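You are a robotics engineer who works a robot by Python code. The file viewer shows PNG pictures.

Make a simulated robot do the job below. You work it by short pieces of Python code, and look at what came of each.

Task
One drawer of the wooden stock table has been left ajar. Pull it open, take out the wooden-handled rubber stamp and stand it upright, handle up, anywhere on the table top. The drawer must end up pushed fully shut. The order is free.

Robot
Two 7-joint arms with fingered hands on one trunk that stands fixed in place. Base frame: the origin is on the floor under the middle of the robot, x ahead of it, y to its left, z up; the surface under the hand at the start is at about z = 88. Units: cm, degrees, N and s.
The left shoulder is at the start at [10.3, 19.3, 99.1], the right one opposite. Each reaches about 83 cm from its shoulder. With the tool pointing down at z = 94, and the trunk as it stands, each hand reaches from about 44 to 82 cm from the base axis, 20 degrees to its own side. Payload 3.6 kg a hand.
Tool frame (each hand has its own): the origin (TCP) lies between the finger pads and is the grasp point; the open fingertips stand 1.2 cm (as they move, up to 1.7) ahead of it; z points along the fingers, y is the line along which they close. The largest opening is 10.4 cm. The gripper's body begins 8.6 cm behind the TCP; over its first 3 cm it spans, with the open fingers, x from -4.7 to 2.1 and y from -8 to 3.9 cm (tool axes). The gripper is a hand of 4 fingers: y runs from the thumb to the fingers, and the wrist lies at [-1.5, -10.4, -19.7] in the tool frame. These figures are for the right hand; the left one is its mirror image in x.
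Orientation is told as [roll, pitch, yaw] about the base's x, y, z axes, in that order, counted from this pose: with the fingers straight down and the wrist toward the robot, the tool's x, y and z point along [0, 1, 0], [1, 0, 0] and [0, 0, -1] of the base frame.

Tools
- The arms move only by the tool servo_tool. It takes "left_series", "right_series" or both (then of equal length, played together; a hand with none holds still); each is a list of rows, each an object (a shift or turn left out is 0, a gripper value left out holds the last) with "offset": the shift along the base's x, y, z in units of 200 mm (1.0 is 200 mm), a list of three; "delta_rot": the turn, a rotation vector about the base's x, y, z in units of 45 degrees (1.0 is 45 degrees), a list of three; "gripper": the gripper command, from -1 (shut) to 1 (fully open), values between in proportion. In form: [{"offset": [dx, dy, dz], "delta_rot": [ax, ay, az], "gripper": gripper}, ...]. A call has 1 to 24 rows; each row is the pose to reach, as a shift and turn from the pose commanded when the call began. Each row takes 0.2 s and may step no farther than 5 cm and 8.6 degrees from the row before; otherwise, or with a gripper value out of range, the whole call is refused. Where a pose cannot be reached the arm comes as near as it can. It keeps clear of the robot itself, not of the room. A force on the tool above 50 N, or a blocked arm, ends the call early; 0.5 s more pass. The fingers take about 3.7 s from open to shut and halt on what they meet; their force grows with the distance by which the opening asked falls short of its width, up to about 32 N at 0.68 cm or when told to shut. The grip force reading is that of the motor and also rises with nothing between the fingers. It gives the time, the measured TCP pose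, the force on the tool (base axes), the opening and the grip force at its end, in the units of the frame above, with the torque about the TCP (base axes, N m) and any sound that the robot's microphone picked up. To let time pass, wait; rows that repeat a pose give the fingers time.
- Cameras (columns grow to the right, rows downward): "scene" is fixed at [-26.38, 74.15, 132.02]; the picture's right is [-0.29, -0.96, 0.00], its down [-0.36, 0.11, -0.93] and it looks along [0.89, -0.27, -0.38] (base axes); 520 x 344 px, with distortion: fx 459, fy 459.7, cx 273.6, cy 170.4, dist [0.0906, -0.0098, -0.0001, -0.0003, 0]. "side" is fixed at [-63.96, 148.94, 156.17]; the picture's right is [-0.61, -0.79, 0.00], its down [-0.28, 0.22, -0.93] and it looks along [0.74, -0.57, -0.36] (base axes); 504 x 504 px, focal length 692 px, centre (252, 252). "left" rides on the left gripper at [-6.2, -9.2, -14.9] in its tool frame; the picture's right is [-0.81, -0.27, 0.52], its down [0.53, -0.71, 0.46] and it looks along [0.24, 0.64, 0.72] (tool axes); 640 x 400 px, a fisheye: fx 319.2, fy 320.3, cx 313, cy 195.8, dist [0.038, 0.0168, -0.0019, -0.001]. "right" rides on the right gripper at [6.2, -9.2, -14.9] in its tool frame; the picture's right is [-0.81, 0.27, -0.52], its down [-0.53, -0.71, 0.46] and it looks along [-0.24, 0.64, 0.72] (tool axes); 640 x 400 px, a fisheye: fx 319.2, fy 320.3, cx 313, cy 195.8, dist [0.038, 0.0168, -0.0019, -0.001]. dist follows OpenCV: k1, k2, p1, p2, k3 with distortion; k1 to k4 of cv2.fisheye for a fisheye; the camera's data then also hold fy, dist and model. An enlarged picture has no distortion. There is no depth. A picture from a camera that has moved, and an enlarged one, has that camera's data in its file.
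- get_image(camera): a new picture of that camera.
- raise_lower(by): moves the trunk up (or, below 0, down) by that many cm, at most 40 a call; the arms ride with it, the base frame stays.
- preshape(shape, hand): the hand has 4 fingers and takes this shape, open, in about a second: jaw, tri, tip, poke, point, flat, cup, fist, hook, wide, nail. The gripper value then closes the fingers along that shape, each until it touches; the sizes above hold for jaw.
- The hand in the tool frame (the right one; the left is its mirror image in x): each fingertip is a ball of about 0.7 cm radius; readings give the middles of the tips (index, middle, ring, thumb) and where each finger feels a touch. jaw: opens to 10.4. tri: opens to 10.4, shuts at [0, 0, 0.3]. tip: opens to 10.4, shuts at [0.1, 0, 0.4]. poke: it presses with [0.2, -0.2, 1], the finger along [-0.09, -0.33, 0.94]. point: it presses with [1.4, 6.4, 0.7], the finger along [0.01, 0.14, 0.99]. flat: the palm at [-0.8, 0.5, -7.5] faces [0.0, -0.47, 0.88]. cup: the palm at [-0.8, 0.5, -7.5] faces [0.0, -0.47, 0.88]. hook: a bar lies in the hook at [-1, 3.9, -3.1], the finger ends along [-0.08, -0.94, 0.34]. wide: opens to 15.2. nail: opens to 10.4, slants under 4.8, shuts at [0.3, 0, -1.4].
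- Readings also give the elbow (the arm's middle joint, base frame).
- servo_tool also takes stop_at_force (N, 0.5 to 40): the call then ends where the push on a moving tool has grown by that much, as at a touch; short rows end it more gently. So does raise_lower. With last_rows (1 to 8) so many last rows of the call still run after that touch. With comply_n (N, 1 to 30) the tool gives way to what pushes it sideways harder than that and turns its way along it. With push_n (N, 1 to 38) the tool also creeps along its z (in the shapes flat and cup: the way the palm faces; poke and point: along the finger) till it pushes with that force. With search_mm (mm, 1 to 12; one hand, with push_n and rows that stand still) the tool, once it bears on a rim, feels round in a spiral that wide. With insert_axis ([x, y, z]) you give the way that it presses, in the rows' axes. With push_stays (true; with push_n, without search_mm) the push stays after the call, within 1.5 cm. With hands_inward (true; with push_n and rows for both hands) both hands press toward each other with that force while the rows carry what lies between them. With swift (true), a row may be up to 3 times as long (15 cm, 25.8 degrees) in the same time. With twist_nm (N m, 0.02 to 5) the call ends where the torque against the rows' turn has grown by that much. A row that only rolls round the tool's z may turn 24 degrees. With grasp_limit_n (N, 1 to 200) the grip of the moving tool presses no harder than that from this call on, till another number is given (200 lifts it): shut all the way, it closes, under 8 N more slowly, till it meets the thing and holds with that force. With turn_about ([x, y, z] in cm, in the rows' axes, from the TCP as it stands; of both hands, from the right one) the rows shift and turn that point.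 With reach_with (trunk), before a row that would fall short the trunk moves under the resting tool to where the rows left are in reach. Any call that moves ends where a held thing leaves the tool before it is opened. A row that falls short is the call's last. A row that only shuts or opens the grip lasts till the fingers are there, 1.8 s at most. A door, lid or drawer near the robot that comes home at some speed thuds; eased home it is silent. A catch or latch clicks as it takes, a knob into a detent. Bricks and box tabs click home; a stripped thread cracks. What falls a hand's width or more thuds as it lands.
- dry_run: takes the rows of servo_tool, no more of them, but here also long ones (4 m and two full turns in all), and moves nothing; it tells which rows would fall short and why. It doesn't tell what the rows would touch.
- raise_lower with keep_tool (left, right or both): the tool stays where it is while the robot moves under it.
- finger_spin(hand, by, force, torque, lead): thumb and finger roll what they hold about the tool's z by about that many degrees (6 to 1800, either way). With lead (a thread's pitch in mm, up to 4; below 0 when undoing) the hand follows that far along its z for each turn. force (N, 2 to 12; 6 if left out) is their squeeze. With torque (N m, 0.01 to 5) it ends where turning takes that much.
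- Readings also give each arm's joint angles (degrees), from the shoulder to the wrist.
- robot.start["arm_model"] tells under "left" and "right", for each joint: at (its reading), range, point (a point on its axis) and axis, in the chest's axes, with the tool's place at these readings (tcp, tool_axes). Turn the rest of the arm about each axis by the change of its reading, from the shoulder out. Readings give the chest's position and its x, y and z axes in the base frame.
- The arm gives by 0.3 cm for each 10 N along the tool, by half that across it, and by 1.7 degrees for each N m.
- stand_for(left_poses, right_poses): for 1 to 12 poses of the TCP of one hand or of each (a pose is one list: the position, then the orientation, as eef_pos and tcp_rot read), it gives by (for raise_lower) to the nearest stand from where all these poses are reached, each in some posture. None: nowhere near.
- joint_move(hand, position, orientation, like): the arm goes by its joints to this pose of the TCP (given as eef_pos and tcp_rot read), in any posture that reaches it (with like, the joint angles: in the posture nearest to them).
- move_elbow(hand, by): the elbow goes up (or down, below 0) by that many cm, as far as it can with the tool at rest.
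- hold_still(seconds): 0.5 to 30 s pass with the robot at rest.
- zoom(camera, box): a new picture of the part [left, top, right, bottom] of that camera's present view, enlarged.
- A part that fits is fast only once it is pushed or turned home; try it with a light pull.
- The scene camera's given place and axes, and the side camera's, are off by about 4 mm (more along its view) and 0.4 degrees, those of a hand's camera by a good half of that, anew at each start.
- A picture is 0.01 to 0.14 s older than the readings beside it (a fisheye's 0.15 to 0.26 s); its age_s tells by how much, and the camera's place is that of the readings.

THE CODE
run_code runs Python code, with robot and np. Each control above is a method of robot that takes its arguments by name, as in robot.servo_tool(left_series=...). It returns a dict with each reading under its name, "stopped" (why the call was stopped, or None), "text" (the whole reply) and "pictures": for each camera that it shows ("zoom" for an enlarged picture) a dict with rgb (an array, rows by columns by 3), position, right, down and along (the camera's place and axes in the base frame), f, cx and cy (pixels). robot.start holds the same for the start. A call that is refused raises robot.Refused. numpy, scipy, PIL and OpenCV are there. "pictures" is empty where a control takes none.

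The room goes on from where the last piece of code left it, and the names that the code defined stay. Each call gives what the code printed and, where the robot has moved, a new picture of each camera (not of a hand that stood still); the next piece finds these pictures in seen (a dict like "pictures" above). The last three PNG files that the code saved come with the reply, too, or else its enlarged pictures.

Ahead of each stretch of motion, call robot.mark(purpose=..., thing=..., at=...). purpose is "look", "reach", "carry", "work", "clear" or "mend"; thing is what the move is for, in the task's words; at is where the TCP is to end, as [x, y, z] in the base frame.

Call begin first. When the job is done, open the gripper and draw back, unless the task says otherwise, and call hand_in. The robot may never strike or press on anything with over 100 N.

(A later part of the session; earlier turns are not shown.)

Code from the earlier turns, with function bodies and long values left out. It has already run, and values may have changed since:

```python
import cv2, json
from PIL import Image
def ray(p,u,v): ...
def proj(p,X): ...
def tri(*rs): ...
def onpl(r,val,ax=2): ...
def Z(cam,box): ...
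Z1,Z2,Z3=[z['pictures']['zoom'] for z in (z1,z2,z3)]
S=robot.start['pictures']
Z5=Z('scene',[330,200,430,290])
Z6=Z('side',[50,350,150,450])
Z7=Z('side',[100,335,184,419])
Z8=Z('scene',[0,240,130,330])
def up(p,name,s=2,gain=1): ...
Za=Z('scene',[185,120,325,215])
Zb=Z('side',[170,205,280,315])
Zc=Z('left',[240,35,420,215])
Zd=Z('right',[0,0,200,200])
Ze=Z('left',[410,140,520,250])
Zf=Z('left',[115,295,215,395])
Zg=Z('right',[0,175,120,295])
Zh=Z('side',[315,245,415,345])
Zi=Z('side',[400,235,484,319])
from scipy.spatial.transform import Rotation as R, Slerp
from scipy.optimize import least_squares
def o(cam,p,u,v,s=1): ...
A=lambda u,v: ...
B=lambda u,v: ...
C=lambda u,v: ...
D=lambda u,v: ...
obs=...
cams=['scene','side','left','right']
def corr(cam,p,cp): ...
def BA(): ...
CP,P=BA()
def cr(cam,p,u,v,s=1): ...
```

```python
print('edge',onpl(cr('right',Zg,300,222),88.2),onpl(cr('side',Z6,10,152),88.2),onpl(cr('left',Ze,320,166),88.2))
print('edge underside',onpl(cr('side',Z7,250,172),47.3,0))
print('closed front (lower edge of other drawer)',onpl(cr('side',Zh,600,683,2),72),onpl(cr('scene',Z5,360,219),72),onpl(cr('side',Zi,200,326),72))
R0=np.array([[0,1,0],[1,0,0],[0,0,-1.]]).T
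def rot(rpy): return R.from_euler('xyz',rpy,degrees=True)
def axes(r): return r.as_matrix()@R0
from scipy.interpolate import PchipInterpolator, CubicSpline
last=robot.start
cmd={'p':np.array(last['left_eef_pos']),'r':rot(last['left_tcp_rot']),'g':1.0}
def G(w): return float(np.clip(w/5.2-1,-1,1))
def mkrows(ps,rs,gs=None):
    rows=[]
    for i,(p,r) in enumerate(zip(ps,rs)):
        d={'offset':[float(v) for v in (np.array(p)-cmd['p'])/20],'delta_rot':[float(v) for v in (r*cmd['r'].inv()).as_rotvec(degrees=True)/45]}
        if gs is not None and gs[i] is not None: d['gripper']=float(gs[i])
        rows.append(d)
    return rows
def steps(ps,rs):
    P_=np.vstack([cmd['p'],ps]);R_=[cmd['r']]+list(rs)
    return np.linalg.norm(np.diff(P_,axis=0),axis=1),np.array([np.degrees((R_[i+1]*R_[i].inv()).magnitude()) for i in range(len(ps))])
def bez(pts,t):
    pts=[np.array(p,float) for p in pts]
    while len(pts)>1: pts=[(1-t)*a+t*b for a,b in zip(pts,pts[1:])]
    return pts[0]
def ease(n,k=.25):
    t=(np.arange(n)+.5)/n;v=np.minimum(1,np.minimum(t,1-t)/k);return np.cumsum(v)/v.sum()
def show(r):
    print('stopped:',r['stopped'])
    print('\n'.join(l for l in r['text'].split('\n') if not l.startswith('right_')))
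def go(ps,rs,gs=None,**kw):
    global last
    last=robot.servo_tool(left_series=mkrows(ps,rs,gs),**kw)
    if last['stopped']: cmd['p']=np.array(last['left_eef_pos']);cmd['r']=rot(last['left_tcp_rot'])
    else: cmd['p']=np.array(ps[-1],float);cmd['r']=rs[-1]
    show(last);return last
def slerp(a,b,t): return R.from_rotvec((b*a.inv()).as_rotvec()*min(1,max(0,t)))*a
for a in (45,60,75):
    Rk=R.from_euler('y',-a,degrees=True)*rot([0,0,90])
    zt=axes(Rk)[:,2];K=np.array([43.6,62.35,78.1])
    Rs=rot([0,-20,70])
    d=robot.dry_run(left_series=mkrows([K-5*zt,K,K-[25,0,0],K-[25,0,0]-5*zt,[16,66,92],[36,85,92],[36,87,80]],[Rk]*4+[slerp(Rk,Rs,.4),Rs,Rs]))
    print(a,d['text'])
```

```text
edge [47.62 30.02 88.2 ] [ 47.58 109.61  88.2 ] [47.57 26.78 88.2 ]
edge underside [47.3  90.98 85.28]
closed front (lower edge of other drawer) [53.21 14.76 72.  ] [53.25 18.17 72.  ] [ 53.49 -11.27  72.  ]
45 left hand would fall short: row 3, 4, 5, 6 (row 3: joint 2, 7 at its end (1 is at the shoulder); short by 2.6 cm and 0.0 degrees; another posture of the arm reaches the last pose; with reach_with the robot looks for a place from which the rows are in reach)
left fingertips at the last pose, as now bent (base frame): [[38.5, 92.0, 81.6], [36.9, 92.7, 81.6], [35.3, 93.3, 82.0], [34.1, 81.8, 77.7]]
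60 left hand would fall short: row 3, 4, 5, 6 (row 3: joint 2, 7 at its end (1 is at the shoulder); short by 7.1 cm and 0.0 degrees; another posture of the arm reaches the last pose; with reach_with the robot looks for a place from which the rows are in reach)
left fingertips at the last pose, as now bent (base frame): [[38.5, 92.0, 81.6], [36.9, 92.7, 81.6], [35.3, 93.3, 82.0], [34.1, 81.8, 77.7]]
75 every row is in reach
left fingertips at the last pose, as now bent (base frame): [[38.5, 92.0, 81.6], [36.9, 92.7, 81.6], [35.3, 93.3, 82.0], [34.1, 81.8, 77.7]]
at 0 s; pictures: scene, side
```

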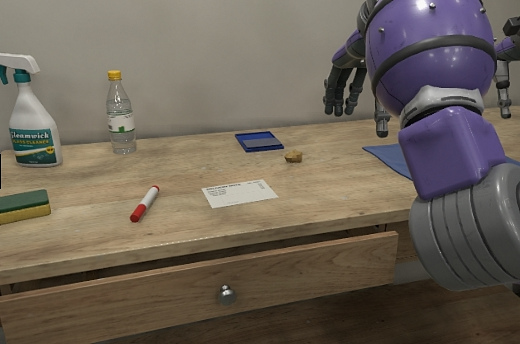

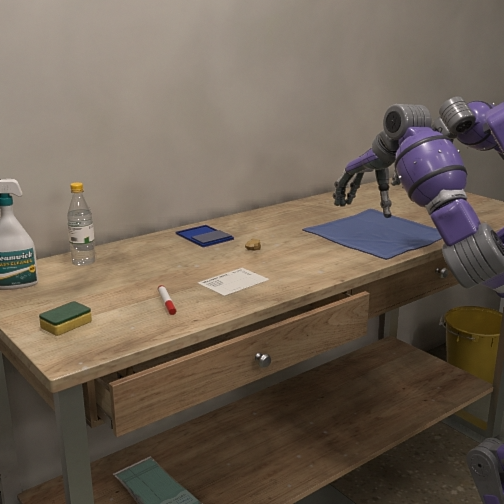

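```python
AM=robot.start['arm_model']['left']
at=np.array(AM['at']);rng=np.array(AM['range']);pts=np.array(AM['point']);axs=np.array(AM['axis']);axs=axs/np.linalg.norm(axs,axis=1)[:,None]
chp=np.array(robot.start['chest position']);chR=np.array(robot.start['chest axes']).T
def FK(q):
    M=chR.copy();t=chp.copy();Ps=[];As=[]
    for i in range(7):
        Ps.append(M@pts[i]+t);As.append(M@axs[i])
        Ri=R.from_rotvec(axs[i]*np.radians(q[i]-at[i])).as_matrix()
        t=t+M@(pts[i]-Ri@pts[i]);M=M@Ri
    return M@np.array(AM['tcp'])+t,M@np.array(AM['tool_axes']).T,np.array(Ps),np.array(As)
print(FK(at))
def IK(q,p,r,it=30):
    q=q.copy();T=axes(r)
    for _ in range(it):
        x,M,Ps,As=FK(q)
        e=np.r_[p-x,20*R.from_matrix(T@M.T).as_rotvec()]
        if np.linalg.norm(e)<.02:break
        J=np.vstack([np.cross(As,x-Ps).T,20*As.T])
        q=np.clip(q+np.degrees(J.T@np.linalg.solve(J@J.T+1*np.eye(6),e)),rng[:,0],rng[:,1])
    return q,np.linalg.norm(e)
def sim(ps,rs,q=None,n=10):
    q=np.array(last['left_joint angles']) if q is None else q;p0,r0=cmd['p'],cmd['r']
    for p,r in zip(ps,rs):
        p=np.array(p,float);m6=999
        for t in np.linspace(0,1,n+1)[1:]:
            q,e=IK(q,p0+(p-p0)*t,slerp(r0,r,t));m6=min(m6,abs(q[5]))
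        print(p,q.round(0),'err %.1f min|q6| %.0f'%(e,m6),'elbow',FK(q)[2][3].round(0),'wrist',FK(q)[2][5].round(0))
        p0,r0=p,r
for a,yw in ((45,90),(60,90),(75,90),(50,45),(45,0),(60,0)):
    Rk=R.from_euler('y',-a,degrees=True)*rot([0,0,yw])
    zt=axes(Rk)[:,2]
    ps=[K-5*zt,K,K-[12,0,0],K-[25,0,0],K-[25,0,0]-5*zt,[16,66,92],[36,85,92],[36,87,80]];rs=[Rk]*5+[slerp(Rk,Rs,.4),Rs,Rs]
    print(a,yw);sim(ps,rs)
```

```text
(array([ 32.7 ,  42.85, 112.73]), array([[-0.,  1., -0.],
       [ 1.,  0.,  0.],
       [ 0.,  0., -1.]]), array([[ 10.21,  12.34,  99.12],
       [ 10.21,  19.14,  99.12],
       [  7.24,  27.45, 102.23],
       [  2.27,  46.75, 111.65],
       [  8.25,  47.7 , 119.19],
       [ 22.24,  44.31, 132.46],
       [ 25.56,  44.32, 128.07]]), array([[ 0.  , -1.  ,  0.  ],
       [ 0.72,  0.  ,  0.69],
       [ 0.32, -0.89, -0.33],
       [ 0.67,  0.46, -0.59],
       [-0.71,  0.17, -0.68],
       [-0.14, -0.98, -0.11],
       [-0.6 , -0.  ,  0.8 ]]))
45 90
[40.06 62.35 81.64] [ 133.  121. -101.  117.   36.  -50.  123.] err 0.0 min|q6| 48 elbow [-3. 47. 97.] wrist [25. 52. 95.]
[43.6  62.35 78.1 ] [ 135.  114. -110.  112.   29.  -48.  132.] err 0.0 min|q6| 48 elbow [ 0. 49. 97.] wrist [29. 52. 91.]
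[31.6  62.35 78.1 ] [ 129.  135. -106.  122.   31.  -37.  123.] err 0.0 min|q6| 37 elbow [-10.  43.  98.] wrist [17. 52. 91.]
[18.6  62.35 78.1 ] [ 111.  147. -110.  122.   15.  -12.  140.] err 5.0 min|q6| 12 elbow [-14.  38. 106.] wrist [ 7. 52. 90.]
[15.06 62.35 81.64] [ 102.  147. -108.  123.  -13.   -3.  172.] err 10.9 min|q6| 3 elbow [-12.  38. 109.] wrist [ 6. 52. 91.]
[16. 66. 92.] [ 76. 147. -90. 121.  -6.   2. 172.] err 15.7 min|q6| 0 elbow [ -5.  39. 119.] wrist [10. 54. 99.]
[36. 85. 92.] [ 12. 133. -60.  61.  10.  10. 172.] err 0.0 min|q6| 1 elbow [ 20.  44. 116.] wrist [ 29.  70. 107.]
[36. 87. 80.] [ -2. 119. -46.  54.   9.   1. 170.] err 0.0 min|q6| 1 elbow [ 20.  48. 108.] wrist [29. 72. 95.]
60 90
[39.27 62.35 80.6 ] [ 161.  135. -119.  118.   26.  -41.  117.] err 0.0 min|q6| 37 elbow [-6. 43. 87.] wrist [21. 52. 89.]
[43.6  62.35 78.1 ] [ 170.  130. -130.  112.   19.  -42.  122.] err 0.0 min|q6| 41 elbow [-2. 45. 86.] wrist [26. 52. 87.]
[31.6  62.35 78.1 ] [ 150.  146. -116.  120.   28.  -29.  115.] err 0.0 min|q6| 29 elbow [-12.  39.  89.] wrist [14. 52. 87.]
[18.6  62.35 78.1 ] [ 126.  147. -116.  119.  -15.   -2.  165.] err 10.7 min|q6| 2 elbow [-15.  38.  99.] wrist [ 8. 52. 86.]
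[14.27 62.35 80.6 ] [ 117.  147. -115.  119.   41.    9.  113.] err 14.9 min|q6| 0 elbow [-14.  38. 103.] wrist [ 6. 52. 87.]
[16. 66. 92.] [  21.  147. -109.  117.  108.   67.   95.] err 0.8 min|q6| 11 elbow [ 17.  38. 123.] wrist [  2.  54. 104.]
[36. 85. 92.] [-22. 141. -85.  61. 100.  34. 129.] err 0.0 min|q6| 34 elbow [ 30.  41. 110.] wrist [ 29.  70. 107.]
[36. 87. 80.] [-35. 132. -68.  54. 113.  25. 115.] err 0.0 min|q6| 25 elbow [ 28.  44. 103.] wrist [29. 72. 95.]
75 90
[38.77 62.35 79.39] [ 170.  145. -126.  114.   14.  -24.  124.] err 0.4 min|q6| 24 elbow [-7. 39. 82.] wrist [19. 52. 83.]
[43.6  62.35 78.1 ] [ 170.  133. -136.  109.   -7.  -27.  152.] err 0.0 min|q6| 24 elbow [-3. 43. 84.] wrist [24. 52. 82.]
[31.6  62.35 78.1 ] [ 153.  147. -123.  115.  -10.  -13.  156.] err 1.4 min|q6| 13 elbow [-12.  38.  87.] wrist [13. 52. 82.]
[18.6  62.35 78.1 ] [ 139.  147. -120.  115.   23.   10.  123.] err 15.8 min|q6| 1 elbow [-14.  38.  93.] wrist [ 9. 53. 84.]
[13.77 62.35 79.39] [ 105.  147. -132.  109.   80.   46.   90.] err 0.0 min|q6| 16 elbow [-14.  38. 107.] wrist [-6. 52. 83.]
[16. 66. 92.] [  38.  147. -110.  115.  103.   62.   92.] err 0.7 min|q6| 45 elbow [  9.  38. 124.] wrist [ -0.  55. 102.]
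[36. 85. 92.] [-11. 139. -76.  61.  85.  25. 128.] err 0.0 min|q6| 25 elbow [ 27.  42. 113.] wrist [ 29.  70. 107.]
[36. 87. 80.] [-20. 126. -57.  54. 100.  14. 105.] err 0.0 min|q6| 14 elbow [ 25.  46. 106.] wrist [29. 72. 95.]
50 45
[39.77 62.35 81.31] [ 161.  136. -118.  109.   54.  -15.   47.] err 0.0 min|q6| 15 elbow [-6. 43. 87.] wrist [19. 56. 88.]
[43.6  62.35 78.1 ] [ 170.  133. -128.  103.   39.  -14.   57.] err 0.2 min|q6| 14 elbow [-3. 44. 85.] wrist [23. 56. 84.]
[31.6  62.35 78.1 ] [ 141.  142. -118.  109.   48.    6.   59.] err 0.0 min|q6| 1 elbow [-12.  41.  93.] wrist [11. 56. 84.]
[18.6  62.35 78.1 ] [ 115.  147. -123.  104.   54.   36.   62.] err 0.2 min|q6| 8 elbow [-14.  38. 103.] wrist [-2. 56. 84.]
[14.77 62.35 81.31] [ 101.  147. -124.  103.   62.   49.   62.] err 0.0 min|q6| 38 elbow [-13.  38. 109.] wrist [-6. 56. 88.]
[16. 66. 92.] [  39.  147. -110.  113.  100.   67.   64.] err 0.7 min|q6| 49 elbow [  9.  38. 124.] wrist [ -0.  55. 102.]
[36. 85. 92.] [ -8. 139. -74.  61.  80.  23. 129.] err 0.0 min|q6| 20 elbow [ 26.  42. 113.] wrist [ 29.  70. 107.]
[36. 87. 80.] [-14. 124. -53.  54.  93.   9. 103.] err 0.0 min|q6| 9 elbow [ 24.  46. 107.] wrist [29. 72. 95.]
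45 0
[40.06 62.35 81.64] [ 170.  131. -116.   89.  132.  -40.  -69.] err 0.0 min|q6| 40 elbow [-3. 44. 86.] wrist [19. 64. 88.]
[43.6  62.35 78.1 ] [ 170.  125. -127.   84.  148.  -33.  -83.] err 0.0 min|q6| 33 elbow [-0. 46. 87.] wrist [22. 64. 85.]
[31.6  62.35 78.1 ] [ 159.  139. -113.   89.  148.  -46.  -85.] err 0.0 min|q6| 34 elbow [-8. 41. 87.] wrist [10. 64. 85.]
[18.6  62.35 78.1 ] [ 145.  147. -109.   83.  164.  -61.  -99.] err 1.2 min|q6| 47 elbow [-13.  38.  91.] wrist [-2. 64. 85.]
[15.06 62.35 81.64] [ 141.  147. -103.   83.  164.  -66.  -95.] err 3.6 min|q6| 61 elbow [-14.  39.  93.] wrist [-3. 65. 89.]
[16. 66. 92.] [117. 147. -89. 106. 163. -29. -66.] err 11.3 min|q6| 29 elbow [-14.  39. 104.] wrist [  6.  60. 100.]
[36. 85. 92.] [ 16. 131. -57.  61. 164. -10.  13.] err 0.0 min|q6| 0 elbow [ 19.  44. 116.] wrist [ 29.  70. 107.]
[36. 87. 80.] [ -1. 118. -45.  54. 164.  -1.  15.] err 0.0 min|q6| 1 elbow [ 20.  48. 108.] wrist [29. 72. 95.]
60 0
[39.27 62.35 80.6 ] [ 170.  134. -124.   84.  164.  -42. -102.] err 1.7 min|q6| 38 elbow [-4. 43. 85.] wrist [16. 64. 81.]
[43.6  62.35 78.1 ] [ 170.  130. -133.   79.  164.  -40. -107.] err 8.3 min|q6| 40 elbow [-2. 44. 85.] wrist [18. 64. 78.]
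[31.6  62.35 78.1 ] [ 168.  142. -119.   82.  164.  -52. -103.] err 0.0 min|q6| 41 elbow [-7. 40. 83.] wrist [ 9. 64. 79.]
[18.6  62.35 78.1 ] [ 160.  147. -109.   76.  164.  -70. -102.] err 3.6 min|q6| 54 elbow [-10.  38.  85.] wrist [-1. 65. 81.]
[14.27 62.35 80.6 ] [ 156.  147. -104.   75.  164.  -75.  -99.] err 5.6 min|q6| 71 elbow [-11.  38.  87.] wrist [-3. 66. 84.]
[16. 66. 92.] [128. 147. -91. 108. 164. -28. -70.] err 13.4 min|q6| 28 elbow [-14.  39.  99.] wrist [ 6. 59. 99.]
[36. 85. 92.] [ 16. 131. -57.  61. 164. -10.  13.] err 0.0 min|q6| 1 elbow [ 19.  44. 116.] wrist [ 29.  70. 107.]
[36. 87. 80.] [ -1. 118. -45.  54. 164.  -1.  15.] err 0.0 min|q6| 1 elbow [ 20.  48. 108.] wrist [29. 72. 95.]
at 0 s; pictures: none, as the robot has not moved
```

```python
Rs=rot([0,-12,70])
for a,ph in ((35,0),(35,-20),(45,-20),(45,-35),(60,-30),(60,-50)):
    Rk=R.from_euler('x',ph,degrees=True)*R.from_euler('y',-a,degrees=True)*rot([0,0,90])
    zt=axes(Rk)[:,2]
    ps=[K-5*zt,K,K-[12,0,0],K-[25,0,0],K-[25,0,0]-4*zt,[18,66,92],[36,85,92],[36,87,80],[36,86,98],[54,72,98]];rs=[Rk]*5+[slerp(Rk,Rs,.4),Rs,Rs,Rs,rot([0,-12,50])]
    print(a,ph,Rk.as_euler('xyz',degrees=True),np.degrees(Rk.magnitude()));sim(ps,rs)
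    print(robot.dry_run(left_series=mkrows(ps,rs))['text'].split('\n')[0])
```

```text
.6  62.35 78.1 ] [ 104.  147. -104.  124.   34.  -20.  123.] err 2.7 min|q6| 20 elbow [-13.  38. 108.] wrist [ 8. 52. 93.]
[16.31 62.35 81.38] [  88.  147. -102.  124.    4.   -9.  162.] err 6.1 min|q6| 9 elbow [ -9.  39. 115.] wrist [ 7. 52. 94.]
[18. 66. 92.] [ 63. 147. -86. 119.   1.   4. 172.] err 13.6 min|q6| 0 elbow [ -0.  39. 121.] wrist [ 12.  55. 101.]
[36. 85. 92.] [  5. 130. -60.  47.  15.  27. 172.] err 0.0 min|q6| 4 elbow [ 21.  45. 113.] wrist [ 30.  72. 109.]
[36. 87. 80.] [-12. 118. -44.  41.  16.  18. 170.] err 0.0 min|q6| 18 elbow [ 21.  48. 106.] wrist [30. 74. 97.]
[36. 86. 98.] [  0. 128. -67.  29.  25.  43. 172.] err 0.1 min|q6| 20 elbow [ 21.  46. 112.] wrist [ 30.  73. 115.]
[54. 72. 98.] [ -2. 147. -50.  51.  25.  32. 165.] err 0.5 min|q6| 32 elbow [ 28.  38. 117.] wrist [ 43.  62. 115.]
left hand would fall short: row 5, 6, 7 (row 5: joint 2, 7 at its end (1 is at the shoulder); short by 4.0 cm and 0.0 degrees; another posture of the arm reaches the last pose; with reach_with the robot looks for a place from which the rows are in reach)
35 -20 [-35.  20.  90.] 102.31063758959296
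[40.73 63.75 81.95] [107. 113. -77.  98.  82. -51.  99.] err 0.0 min|q6| 51 elbow [  1.  49. 103.] wrist [ 28.  59. 100.]
[43.6  62.35 78.1 ] [106. 108. -80.  97.  75. -47. 106.] err 0.0 min|q6| 47 elbow [  4.  50. 102.] wrist [31. 58. 96.]
[31.6  62.35 78.1 ] [107. 128. -89. 109.  82. -37.  96.] err 0.0 min|q6| 37 elbow [ -5.  46. 105.] wrist [19. 58. 96.]
[18.6  62.35 78.1 ] [113. 147. -98. 111.  98. -36.  68.] err 0.0 min|q6| 35 elbow [-14.  39. 105.] wrist [ 6. 58. 96.]
[16.31 63.47 81.18] [104. 147. -95. 107. 115. -34.  55.] err 2.0 min|q6| 34 elbow [-12.  39. 109.] wrist [ 5. 59. 98.]
[18. 66. 92.] [108. 147. -71. 106.  97. -57.  58.] err 0.0 min|q6| 34 elbow [-13.  38. 109.] wrist [  8.  58. 111.]
[36. 85. 92.] [ 75.  92. -14.  48.  55. -63.  26.] err 0.0 min|q6| 54 elbow [ 12.  50. 101.] wrist [ 30.  72. 109.]
[36. 87. 80.] [ 69.  90. -36.  41.  70. -42.  32.] err 0.0 min|q6| 42 elbow [13. 50. 99.] wrist [30. 74. 97.]
[36. 86. 98.] [135.  74. -22.  30.  14. -71.   4.] err 0.0 min|q6| 44 elbow [ 20.  49. 103.] wrist [ 30.  73. 115.]
[54. 72. 98.] [118.  64. -20.  51.  28. -80.  12.] err 0.0 min|q6| 74 elbow [25. 47. 99.] wrist [ 44.  62. 115.]
left hand would fall short: row 6, 7 (row 6: joint 2, 5 at its end (1 is at the shoulder); short by 11.4 cm and 22.0 degrees; another posture of the arm reaches the last pose; with reach_with the robot looks for a place from which the rows are in reach)
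45 -20 [-45.  20.  90.] 106.77959649277089
[40.06 63.56 81.42] [116. 118. -88. 103.  74. -41. 108.] err 0.0 min|q6| 41 elbow [ -2.  48. 102.] wrist [25. 58. 97.]
[43.6  62.35 78.1 ] [116. 112. -92. 102.  66. -38. 118.] err 0.0 min|q6| 38 elbow [  2.  49. 101.] wrist [29. 57. 94.]
[31.6  62.35 78.1 ] [114. 131. -97. 111.  76. -29. 104.] err 0.0 min|q6| 29 elbow [ -8.  44. 103.] wrist [17. 57. 94.]
[18.6  62.35 78.1 ] [ 112.  147. -103.  111.  109.  -24.   62.] err 2.1 min|q6| 24 elbow [-14.  39. 105.] wrist [ 5. 57. 93.]
[15.77 63.32 80.76] [  97.  147. -103.  108.  151.  -19.   27.] err 3.1 min|q6| 19 elbow [-11.  39. 111.] wrist [ 3. 58. 95.]
[18. 66. 92.] [ 74. 147. -84. 108. 151. -22.  25.] err 8.9 min|q6| 18 elbow [ -4.  39. 119.] wrist [ 10.  59. 104.]
[36. 85. 92.] [ 25. 121. -42.  48. 134. -31.  23.] err 0.0 min|q6| 20 elbow [ 16.  47. 112.] wrist [ 30.  72. 109.]
[36. 87. 80.] [  5. 109. -27.  41. 132. -22.  25.] err 0.0 min|q6| 22 elbow [ 17.  49. 105.] wrist [30. 74. 97.]
[36. 86. 98.] [ 18. 119. -28.  30. 136. -45.  13.] err 0.0 min|q6| 23 elbow [ 17.  47. 111.] wrist [ 30.  73. 115.]
[54. 72. 98.] [ 11. 133. -18.  51. 137. -36.  19.] err 0.0 min|q6| 36 elbow [ 22.  43. 116.] wrist [ 44.  62. 115.]
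every row is in reach
45 -35 [-45.  35.  90.] 114.40449733788563
[40.06 64.38 81.  ] [112. 114. -85.  90. 104. -44.  89.] err 0.0 min|q6| 44 elbow [  0.  49. 102.] wrist [25. 63. 98.]
[43.6  62.35 78.1 ] [109. 109. -87.  91.  98. -39.  98.] err 0.0 min|q6| 39 elbow [  3.  50. 102.] wrist [29. 61. 95.]
[31.6  62.35 78.1 ] [114. 128. -95. 101. 107. -37.  82.] err 0.0 min|q6| 37 elbow [ -6.  46. 103.] wrist [17. 61. 95.]
[18.6  62.35 78.1 ] [122. 146. -99. 101. 116. -47.  60.] err 0.0 min|q6| 38 elbow [-14.  39. 101.] wrist [ 4. 61. 95.]
[15.77 63.97 80.42] [123. 147. -96.  95. 119. -53.  55.] err 0.1 min|q6| 47 elbow [-14.  39. 101.] wrist [ 1. 63. 97.]
[18. 66. 92.] [105. 146. -73.  99. 110. -57.  55.] err 0.0 min|q6| 53 elbow [-12.  39. 110.] wrist [  7.  61. 111.]
[36. 85. 92.] [ 56. 100. -14.  48.  71. -55.  31.] err 0.0 min|q6| 52 elbow [ 12.  50. 104.] wrist [ 30.  72. 109.]
[36. 87. 80.] [ 60.  90. -27.  41.  70. -42.  32.] err 0.0 min|q6| 42 elbow [13. 50. 99.] wrist [30. 74. 97.]
[36. 86. 98.] [135.  73. -20.  30.  12. -72.   4.] err 0.0 min|q6| 44 elbow [ 20.  49. 103.] wrist [ 30.  73. 115.]
[54. 72. 98.] [117.  63. -17.  51.  26. -81.  11.] err 0.0 min|q6| 74 elbow [25. 47. 99.] wrist [ 44.  62. 115.]
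left hand would fall short: row 6 (row 6: joint 2 at its end (1 is at the shoulder); short by 7.2 cm and 18.0 degrees; another posture of the arm reaches the last pose; with reach_with the robot looks for a place from which the rows are in reach)
60 -30 [-60.  30.  90.] 119.99999999999999
[39.27 63.6  80.27] [123. 122. -99. 104.  79. -27. 114.] err 0.0 min|q6| 27 elbow [ -4.  47. 100.] wrist [21. 59. 93.]
[43.6  62.35 78.1 ] [ 125.  115. -104.  102.   67.  -26.  127.] err 0.0 min|q6| 26 elbow [-0. 49. 99.] wrist [26. 58. 91.]
[31.6  62.35 78.1 ] [ 119.  134. -104.  109.   89.  -19.  100.] err 0.0 min|q6| 19 elbow [ -9.  44. 101.] wrist [14. 58. 91.]
[18.6  62.35 78.1 ] [ 118.  147. -109.  107.  136.  -23.   45.] err 3.2 min|q6| 19 elbow [-14.  38. 103.] wrist [ 3. 58. 90.]
[15.14 63.35 79.83] [ 108.  147. -110.  103.  164.  -26.   21.] err 3.8 min|q6| 21 elbow [-13.  38. 107.] wrist [ 0. 59. 91.]
[18. 66. 92.] [ 79. 147. -86. 105. 159. -25.  23.] err 7.6 min|q6| 24 elbow [ -6.  39. 118.] wrist [  8.  60. 104.]
[36. 85. 92.] [ 22. 122. -44.  48. 141. -30.  20.] err 0.0 min|q6| 22 elbow [ 16.  47. 113.] wrist [ 30.  72. 109.]
[36. 87. 80.] [  2. 110. -29.  41. 139. -21.  21.] err 0.0 min|q6| 21 elbow [ 18.  49. 105.] wrist [30. 74. 97.]
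[36. 86. 98.] [ 17. 120. -32.  30. 143. -44.  11.] err 0.0 min|q6| 22 elbow [ 18.  47. 111.] wrist [ 30.  73. 115.]
[54. 72. 98.] [ 10. 134. -21.  51. 143. -34.  16.] err 0.0 min|q6| 34 elbow [ 23.  42. 116.] wrist [ 44.  62. 115.]
every row is in reach
60 -50 [-60.  50.  90.] 132.14507055848216
[39.27 64.27 79.71] [120. 118. -98.  90. 121. -36.  89.] err 0.0 min|q6| 36 elbow [ -2.  48. 100.] wrist [21. 64. 93.]
[43.6  62.35 78.1 ] [116. 112. -97.  91. 116. -30.  97.] err 0.0 min|q6| 30 elbow [  2.  49. 101.] wrist [26. 62. 92.]
[31.6  62.35 78.1 ] [ 123.  130. -103.   98.  123.  -36.   81.] err 0.0 min|q6| 30 elbow [ -8.  45. 100.] wrist [14. 62. 92.]
[18.6  62.35 78.1 ] [ 129.  147. -103.   95.  128.  -50.   63.] err 0.1 min|q6| 37 elbow [-14.  38.  98.] wrist [ 1. 62. 92.]
[15.14 63.88 79.39] [ 124.  147. -103.   89.  137.  -53.   54.] err 0.3 min|q6| 50 elbow [-14.  39. 100.] wrist [-2. 64. 93.]
[18. 66. 92.] [100. 147. -77.  95. 125. -53.  54.] err 0.0 min|q6| 52 elbow [-11.  39. 111.] wrist [  5.  62. 110.]
[36. 85. 92.] [ 45. 107. -23.  48.  89. -47.  33.] err 0.0 min|q6| 47 elbow [ 12.  49. 108.] wrist [ 30.  72. 109.]
[36. 87. 80.] [ 27.  92.  -1.  41.  76. -39.  33.] err 0.0 min|q6| 38 elbow [ 13.  50. 100.] wrist [30. 74. 97.]
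[36. 86. 98.] [ 23. 109.   6.  30.  94. -54.  18.] err 0.0 min|q6| 41 elbow [ 16.  48. 109.] wrist [ 30.  73. 115.]
[54. 72. 98.] [ 12. 118.  13.  51.  98. -49.  29.] err 0.0 min|q6| 49 elbow [ 20.  46. 112.] wrist [ 44.  62. 115.]
left hand would fall short: row 6 (row 6: joint 2, 5 at its end (1 is at the shoulder); short by 4.7 cm and 14.0 degrees; another posture of the arm reaches the last pose; with reach_with the robot looks for a place from which the rows are in reach)
at 0 s; pictures: scene, side
```

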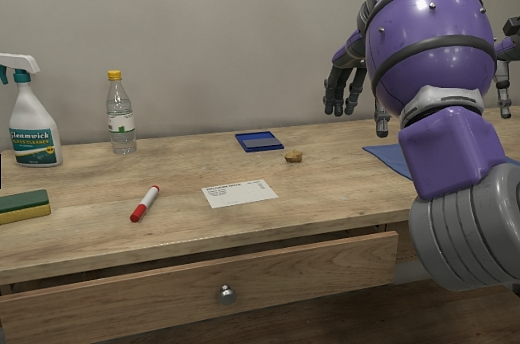

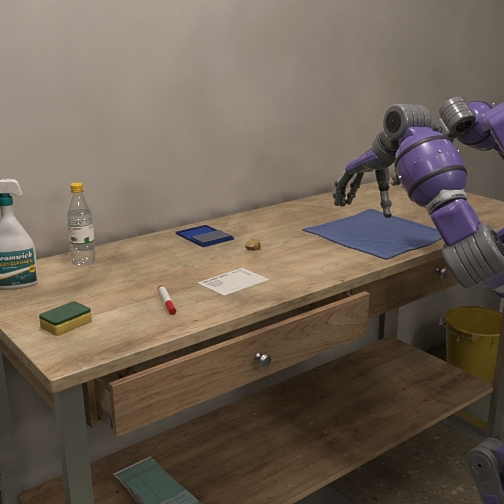

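```python
Rs=rot([0,-20,75])
for a,ph in ((45,-25),(50,-22),(50,-28),(55,-30)):
    Rk=R.from_euler('x',ph,degrees=True)*R.from_euler('y',-a,degrees=True)*rot([0,0,90])
    zt=axes(Rk)[:,2];K2=K-[22,0,0]
    ps=[K-5*zt,K,K-[11,0,0],K2,K2-3*zt,[21,67,88],[28,76,93],[38,84,90],[39,87,80],[38,85,98],[54,72,98],[54,72,104],[35,66,100],[20,64,88],K2-3*zt,K2,K+[8,0,0]]
    rs=[Rk]*5+[slerp(Rk,Rs,.2),slerp(Rk,Rs,.6),Rs,Rs,Rs,rot([0,-20,60]),rot([0,-20,60]),slerp(Rs,Rk,.5)]+[Rk]*4
    print(a,ph,robot.dry_run(left_series=mkrows(ps,rs))['text'].split('\n')[0])
```

```text
45 -25 left hand would fall short: row 15, 16 (row 15: joint 1, 2 at its end (1 is at the shoulder); short by 2.6 cm and 0.0 degrees; another posture of the arm reaches the last pose; with reach_with the robot looks for a place from which the rows are in reach)
50 -22 left hand would fall short: row 13 (row 13: joint 2, 7 at its end (1 is at the shoulder); short by 13.1 cm and 26.0 degrees; another posture of the arm reaches the last pose; with reach_with the robot looks for a place from which the rows are in reach)
50 -28 left hand would fall short: row 15, 16 (row 15: joint 1, 2 at its end (1 is at the shoulder); short by 4.2 cm and 0.0 degrees; another posture of the arm reaches the last pose; with reach_with the robot looks for a place from which the rows are in reach)
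55 -30 left hand would fall short: row 15, 16, 17 (row 15: joint 1, 2 at its end (1 is at the shoulder); short by 6.2 cm and 0.0 degrees; another posture of the arm reaches the last pose; with reach_with the robot looks for a place from which the rows are in reach)
at 0 s; pictures: scene, side
```

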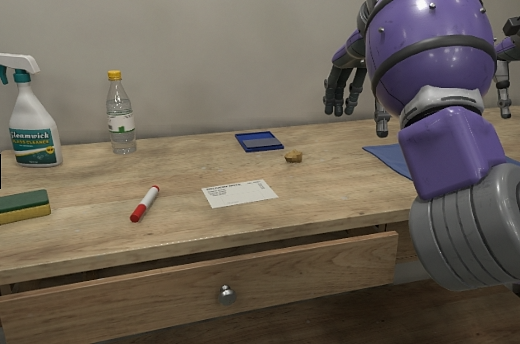

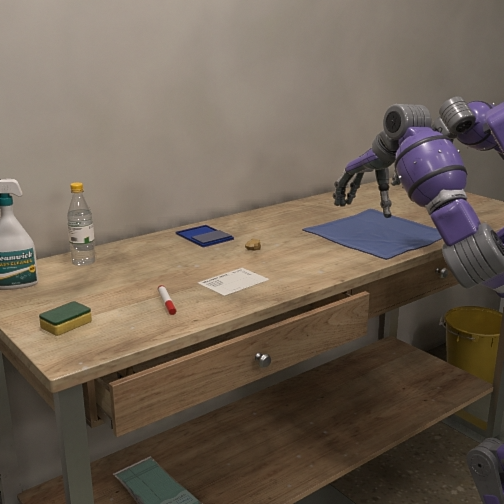

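```python
Rk=R.from_euler('x',-27,degrees=True)*R.from_euler('y',-46,degrees=True)*rot([0,0,90])
zt=axes(Rk)[:,2]
tipgoal=np.array([43.8,62.35,77.95])
K=tipgoal-0.8*zt
print(K,axes(Rk))
n=18;ts=ease(n,.2)
ps=[bez([cmd['p'],[31,55,104],K-14*zt,K-3.5*zt],t) for t in ts];rs=[slerp(cmd['r'],Rk,t) for t in ts]
gs=[1+(G(6)-1)*t for t in ts]
print(steps(ps,rs))
for p,r in zip(ps,rs):
    f=p+np.array([[-2.4,7.4,1],[-2.4,7.4,-5],[-7.5,-9.2,-14.9]])@axes(r).T
    assert all((f[:,0]<44.8)|(f[:,2]>92)),f
d=robot.dry_run(left_series=mkrows(ps+[K,K-[11,0,0],K-[22,0,0],K-[22,0,0]-3*zt,[21,67,88],[38,84,90]],rs+[Rk]*4+[slerp(Rk,Rs,.2),Rs]))['text']
print(d)
if d.startswith('every'):
    robot.mark(purpose='reach',thing='knob of the drawer left ajar',at=K.round(1).tolist())
    go(ps,rs,gs)
```

```text
[43.22 62.6  78.45] [[-0.69  0.    0.72]
 [-0.33  0.89 -0.32]
 [-0.64 -0.45 -0.62]]
(array([0.44, 1.32, 2.24, 3.19, 3.33, 3.34, 3.32, 3.26, 3.17, 3.04, 2.89, 2.72, 2.54, 2.37, 2.17, 1.51, 0.9 , 0.3 ]), array([1.06, 3.19, 5.32, 7.45, 7.67, 7.67, 7.67, 7.67, 7.67, 7.67, 7.67, 7.67, 7.67, 7.67, 7.45, 5.32, 3.19, 1.06]))
every row is in reach
left fingertips at the last pose, as now bent (base frame): [[40.0, 89.2, 91.6], [38.4, 89.8, 91.6], [36.8, 90.2, 92.0], [36.6, 78.7, 87.7]]
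stopped: None
time_s: 4.1
left_eef_pos: [40.83, 63.7, 80.36]
left_tcp_rot: [-45.8, 27.1, 90.0]
left_wrist_force: [0.0, -0.8, -0.7]
left_wrist_torque: [0.0, -0.01, -0.07]
left_gripper_width: 6.03
left_grip_force: 0.0
left_shape: jaw
left_fingertips: [[-0.68, 3.66, 0.35], [1.14, 3.65, 0.39], [2.7, 3.79, 0.04], [0.03, -3.79, 0.25]]
left_joint angles: [111.2, 116.1, -86.3, 98.0, 88.0, -38.2, 101.3]
left_elbow: [-0.34, 48.9, 102.3]
left joints allow a turn about the tool's z of: [30.0, -100.0]
trunk travel left (down, up): [-21.9, 31.7]
chest position: [8.66, -0.12, 100.32]
chest axes: [[0.7837, 0.0, -0.6211], [0.0, 1.0, 0.0], [0.6211, 0.0, 0.7837]]
at 4 s; pictures: scene, left, side
```

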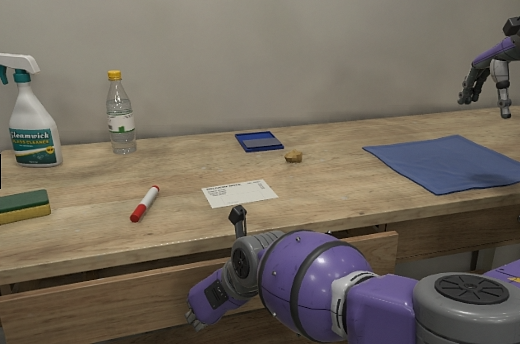

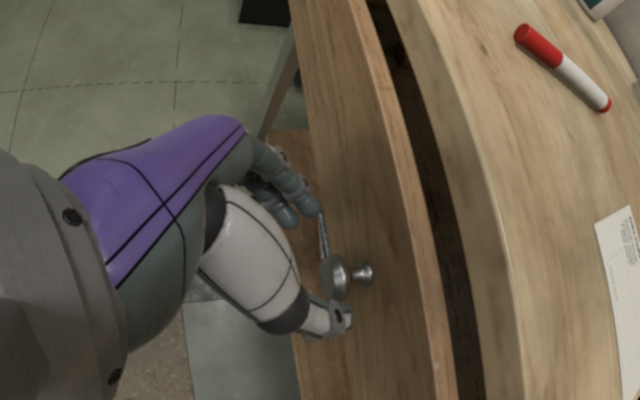

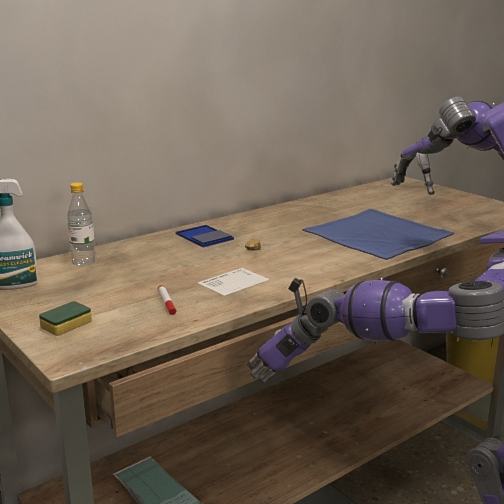

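```python
def overlay(cam,p,X,name,s=1,gain=1):
    im=cv2.resize(np.clip(p['rgb'].astype(float)*gain,0,255).astype(np.uint8),None,fx=s,fy=s,interpolation=cv2.INTER_CUBIC)
    for u,v in proj(corr(cam,p,CP),X): cv2.circle(im,(int(u*s),int(v*s)),2,(255,0,0),-1)
    Image.fromarray(im).save(name)
Zk=Z('left',[270,190,410,330])
th=np.linspace(0,2*np.pi,20)
ring=lambda x,r:np.c_[np.full(20,x),62.35+r*np.cos(th),77.85+r*np.sin(th)]
def tips(): return np.array(last['left_eef_pos'])+np.array(last['left_fingertips'])@axes(rot(last['left_tcp_rot'])).T
overlay('left',Zk,np.vstack([ring(43.15,1.68),ring(45.4,.95),tips()]),'a.png',1,1.4)
Zl=Z('left',[365,15,445,95]);up(Zl,'b.png',1,3)
```

```text
at 4 s; pictures: a.png, b.png
```

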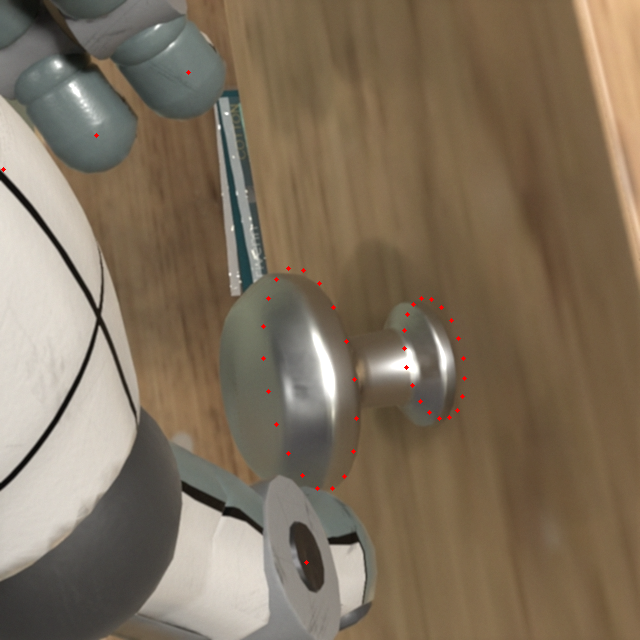

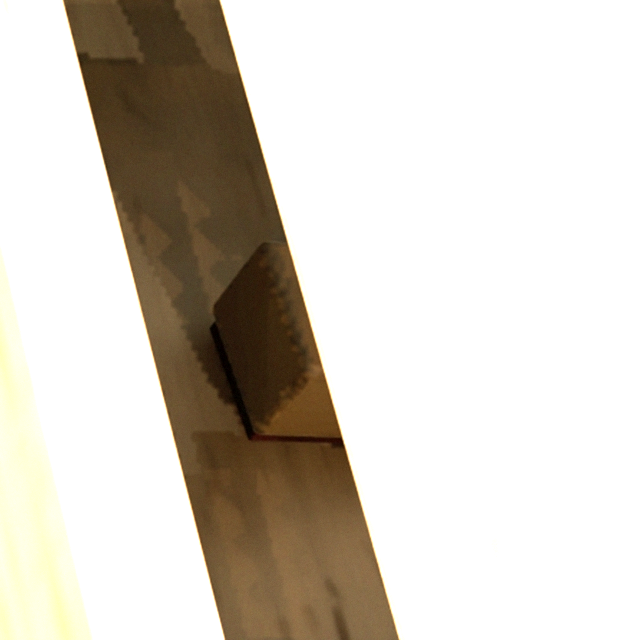

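```python
cmd['p']=np.array(last['left_eef_pos'])
K=np.array([43.7,62.3,77.95])-0.33*zt
ts=ease(4,.3)
ps=[cmd['p']+(K-cmd['p'])*t for t in ts]+[K]
gs=[G(5.8),G(5.4),G(5.0),G(4.6),-1]
go(ps,[Rk]*5,gs,grasp_limit_n=25)
print(tips())
Zk=Z('left',[250,190,390,330])
```

```text
stopped: None
time_s: 6.8
left_eef_pos: [43.6, 62.44, 78.39]
left_tcp_rot: [-46.2, 26.8, 89.5]
left_wrist_force: [4.5, -0.1, 1.5]
left_wrist_torque: [0.06, 0.05, -0.21]
left_gripper_width: 2.29
left_grip_force: 24.8
left_shape: jaw
left_fingertips: [[-0.55, 1.42, 0.37], [1.22, 2.39, 0.44], [2.78, 1.56, -0.08], [-0.08, -1.8, 0.24]]
left_touch: [[-0.35, 1.53, -0.28], [1.13, 1.9, 0.45], [2.31, 1.37, 0.55], [0.05, -1.34, 0.2]]
left_joint angles: [109.3, 111.7, -87.7, 98.3, 81.2, -35.1, 109.6]
left_elbow: [1.98, 49.42, 102.09]
left joints allow a turn about the tool's z of: [140.0, -100.0]
trunk travel left (down, up): [-21.9, 31.7]
chest position: [8.68, -0.13, 100.32]
chest axes: [[0.7836, 0.0, -0.6213], [0.0, 1.0, 0.0001], [0.6213, -0.0001, 0.7836]]
[[44.26 63.77 77.88]
 [43.09 64.04 76.25]
 [41.62 62.97 75.95]
 [43.81 60.78 79.1 ]]
at 7 s; pictures: scene, left, side, 042_zoom.png
```

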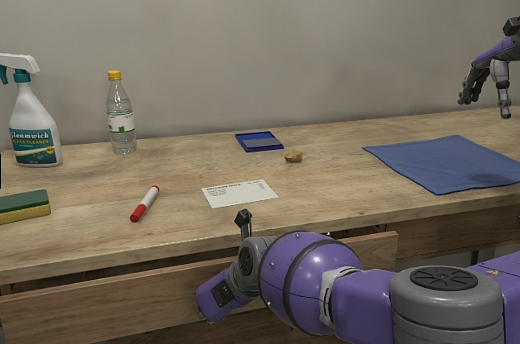

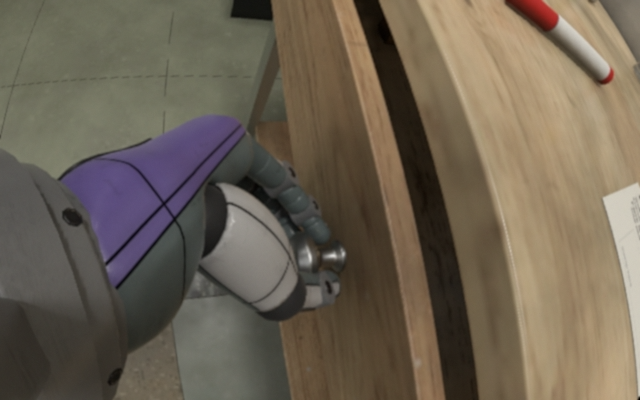

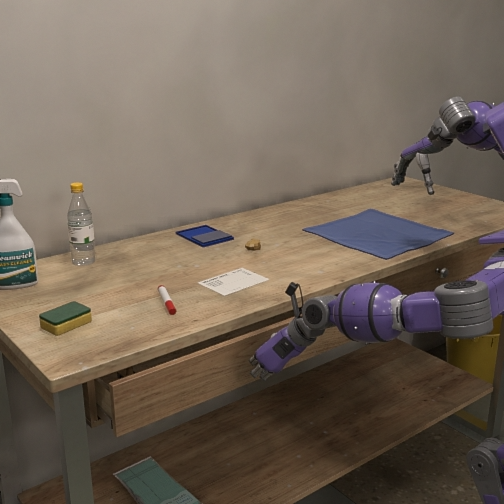

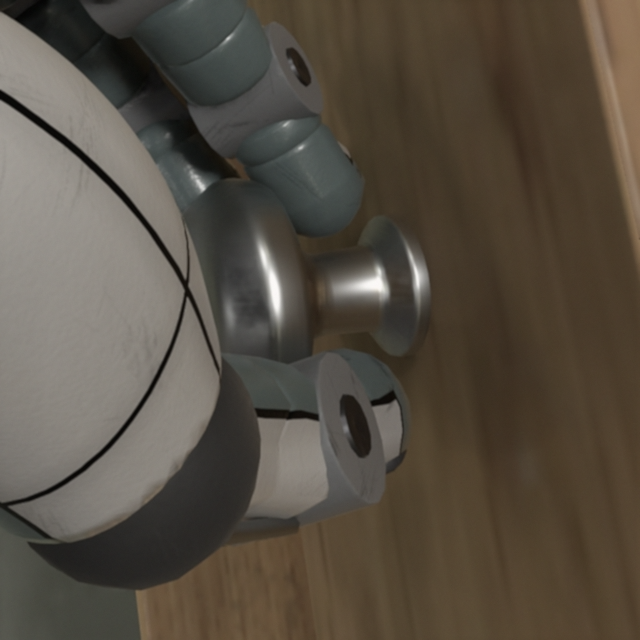

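```python
K2=K-[22,0,0]
ts=ease(24,.12)
ps=[K+(K2-K)*t for t in ts]
d=robot.dry_run(left_series=mkrows(ps,[Rk]*24))['text'];print(d)
if d.startswith('every'):
    robot.mark(purpose='work',thing='pull the drawer open',at=K2.round(1).tolist())
    go(ps,[Rk]*24,stop_at_force=22)
```

```text
every row is in reach
left fingertips at the last pose, as now bent (base frame): [[22.0, 63.8, 77.9], [20.8, 64.0, 76.2], [19.4, 62.8, 75.8], [21.5, 60.7, 79.0]]
stopped: None
time_s: 16.3
left_eef_pos: [22.25, 62.26, 78.21]
left_tcp_rot: [-46.4, 26.7, 89.0]
left_wrist_force: [16.1, -0.9, -0.5]
left_wrist_torque: [0.08, -0.05, -0.26]
left_gripper_width: 2.15
left_grip_force: 25.0
left_shape: jaw
left_fingertips: [[-0.71, 1.53, 0.4], [1.13, 2.49, 0.54], [2.71, 1.38, -0.04], [-0.19, -1.63, 0.15]]
left_touch: [[-0.55, 1.61, -0.19], [0.99, 2.01, 0.41], -, [-0.11, -1.16, 0.3]]
left_joint angles: [120.3, 144.9, -99.8, 108.0, 105.8, -35.2, 68.3]
left_elbow: [-13.26, 39.72, 101.89]
left joints allow a turn about the tool's z of: [10.0, -130.0]
trunk travel left (down, up): [-21.9, 31.7]
chest position: [8.94, -0.02, 100.35]
chest axes: [[0.783, 0.0, -0.6221], [0.0, 1.0, 0.0], [0.6221, 0.0, 0.783]]
at 16 s; pictures: scene, left, side
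```

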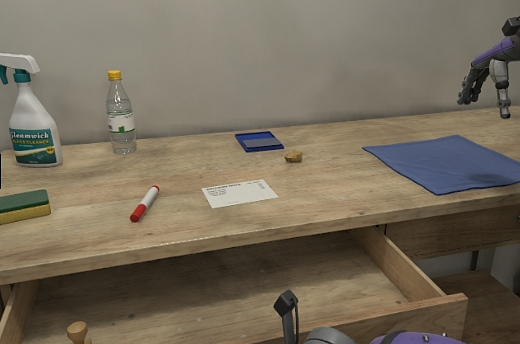

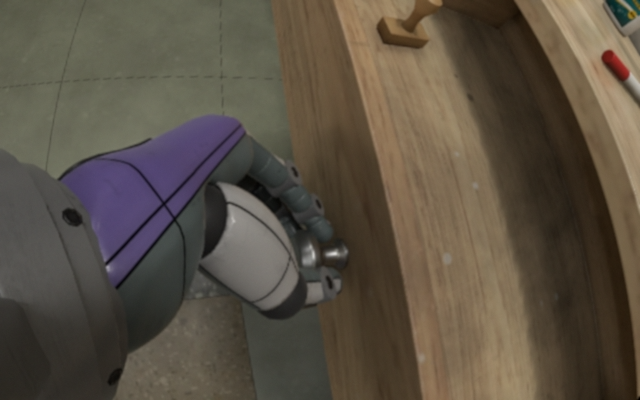

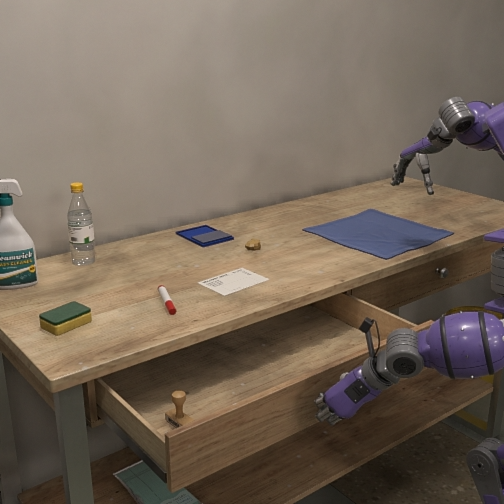

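```python
Sa=Z('side',[137,368,221,452]);Sb=Z('scene',[35,286,122,344]);Sc=Z('left',[365,0,455,90])
up(Sa,'a.png',2,1.2);up(Sb,'b.png',2,1.3);up(Sc,'c.png',1,1.3)
```

```text
at 16 s; pictures: a.png, b.png, c.png
```

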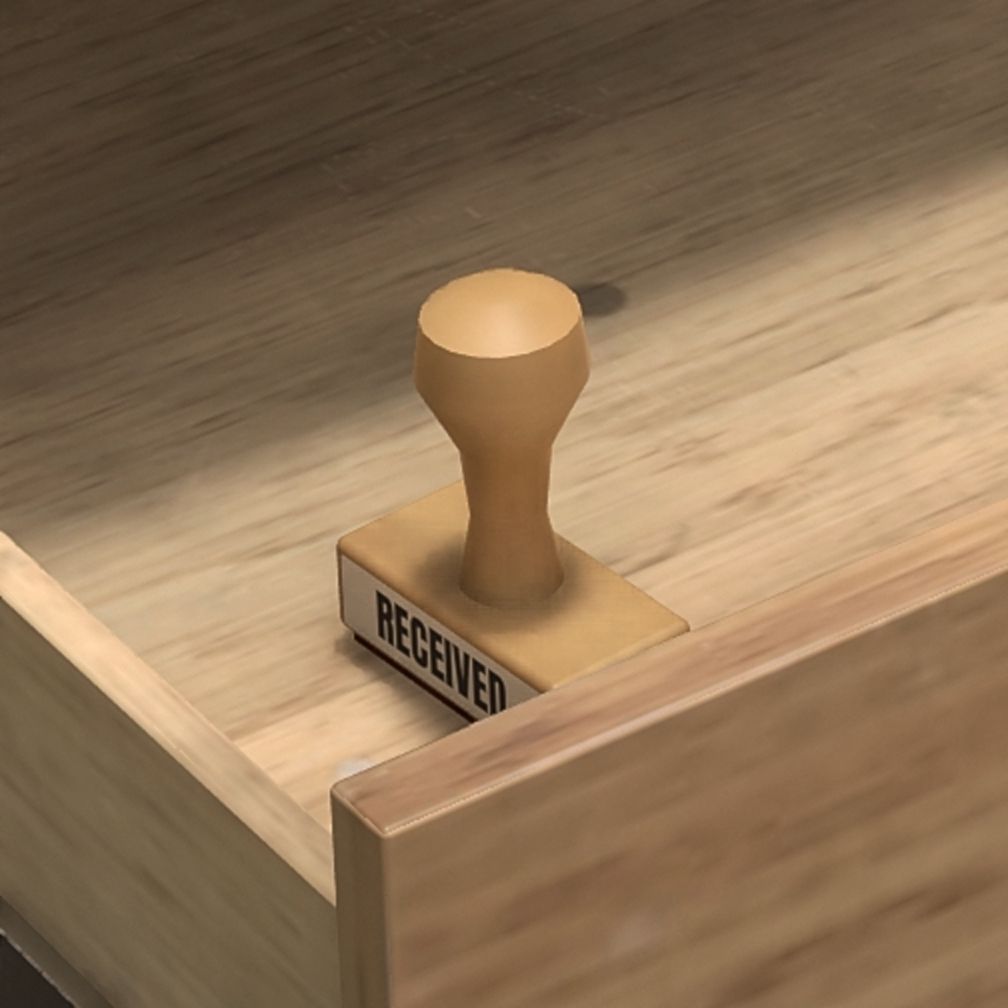

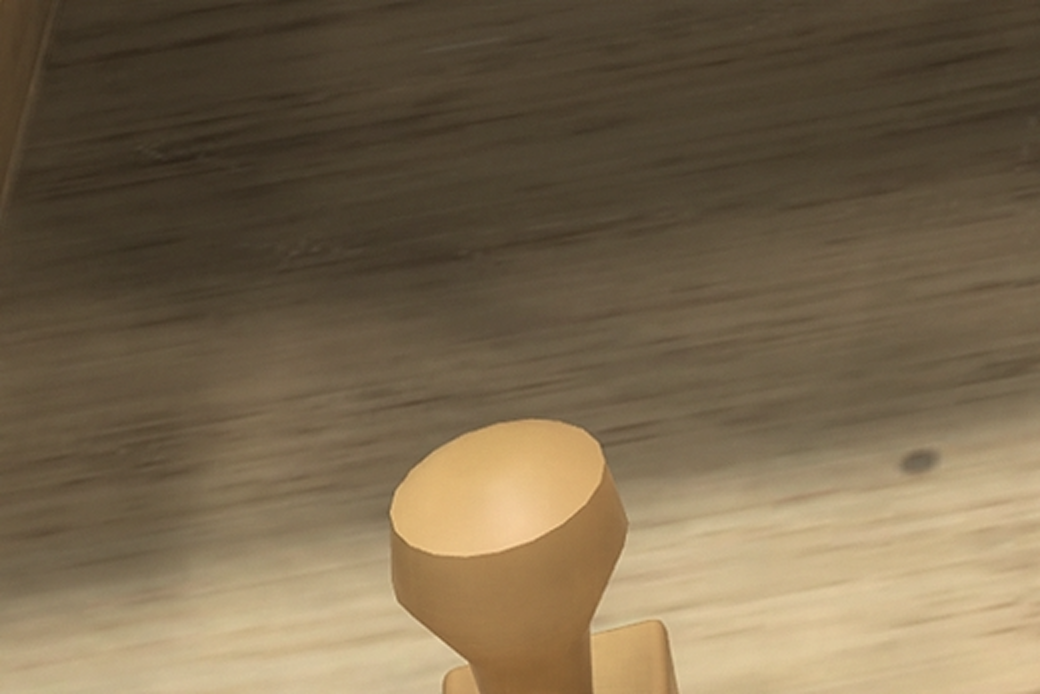

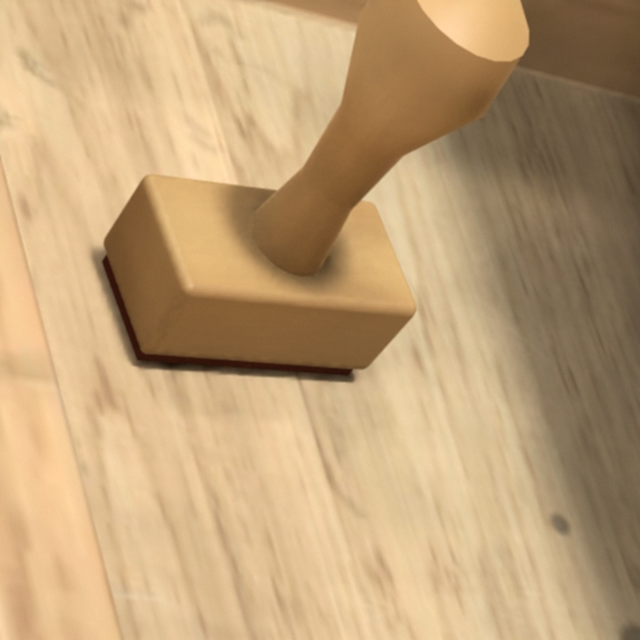

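```python
top=tri(cr('side',Sa,499,313,2),cr('scene',Sb,498,487,2));print('top',top)
print('neck base',tri(cr('side',Sa,512,580,2),cr('left',Sc,292,238)))
print('corner -x -y',tri(cr('side',Sa,690,626,2),cr('left',Sc,187,292)))
print('corner +x +y',tri(cr('side',Sa,338,543,2),cr('left',Sc,372,204),cr('scene',Sb,443,673,2)))
print('corner +x -y',tri(cr('left',Sc,415,309),cr('scene',Sb,661,620,2)))
print('floor spot',tri(cr('left',Sc,560,524),cr('scene',Sb,919,461,2)))
print('front corner',onpl(cr('side',Sa,385,832,2),83.79))
ax=top[0]
def prof(uL,uR,v):
    a=cr('side',Sa,(uL+uR)/2,v,2);X=tri(a,(ax,np.array([0,0,1.])))[0]
    dd=np.linalg.norm(X-a[0])*np.linalg.norm(cr('side',Sa,uL,v,2)[1]-cr('side',Sa,uR,v,2)[1]);print(X,round(dd,2))
for t in ((418,581,313),(414,591,373),(459,554,441),(469,548,511),(460,564,580)):prof(*t)
print('side wall top inner',onpl(cr('side',Sa,170,680,2),96.3,1))
for n_,(u,v) in dict(pen1=(133,220),pen2=(156,188),sponge=(50,214),bottle=(124,150)).items(): print(n_,onpl(cr('scene',S['scene'],u,v),88.6))
```

```text
top (array([39.86, 87.08, 80.35]), [0.02, 0.02])
neck base (array([39.91, 87.05, 75.12]), [0.07, 0.07])
corner -x -y (array([37.  , 85.33, 74.97]), [0.0, 0.0])
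corner +x +y (array([42.77, 88.77, 75.01]), [0.05, 0.03, 0.08])
corner +x -y (array([43.01, 85.92, 75.04]), [0.03, 0.03])
floor spot (array([48.08, 82.72, 72.94]), [0.04, 0.04])
front corner [24.41 98.55 83.79]
[39.86 87.07 80.33] 2.71
[39.85 87.07 79.16] 2.96
[39.85 87.06 77.83] 1.59
[39.85 87.07 76.45] 1.33
[39.85 87.07 75.08] 1.76
side wall top inner [34.86 96.3  79.72]
pen1 [57.65 77.5  88.6 ]
pen2 [71.58 72.38 88.6 ]
sponge [65.02 92.81 88.6 ]
bottle [99.48 79.11 88.6 ]
at 16 s; pictures: none, as the robot has not moved
```

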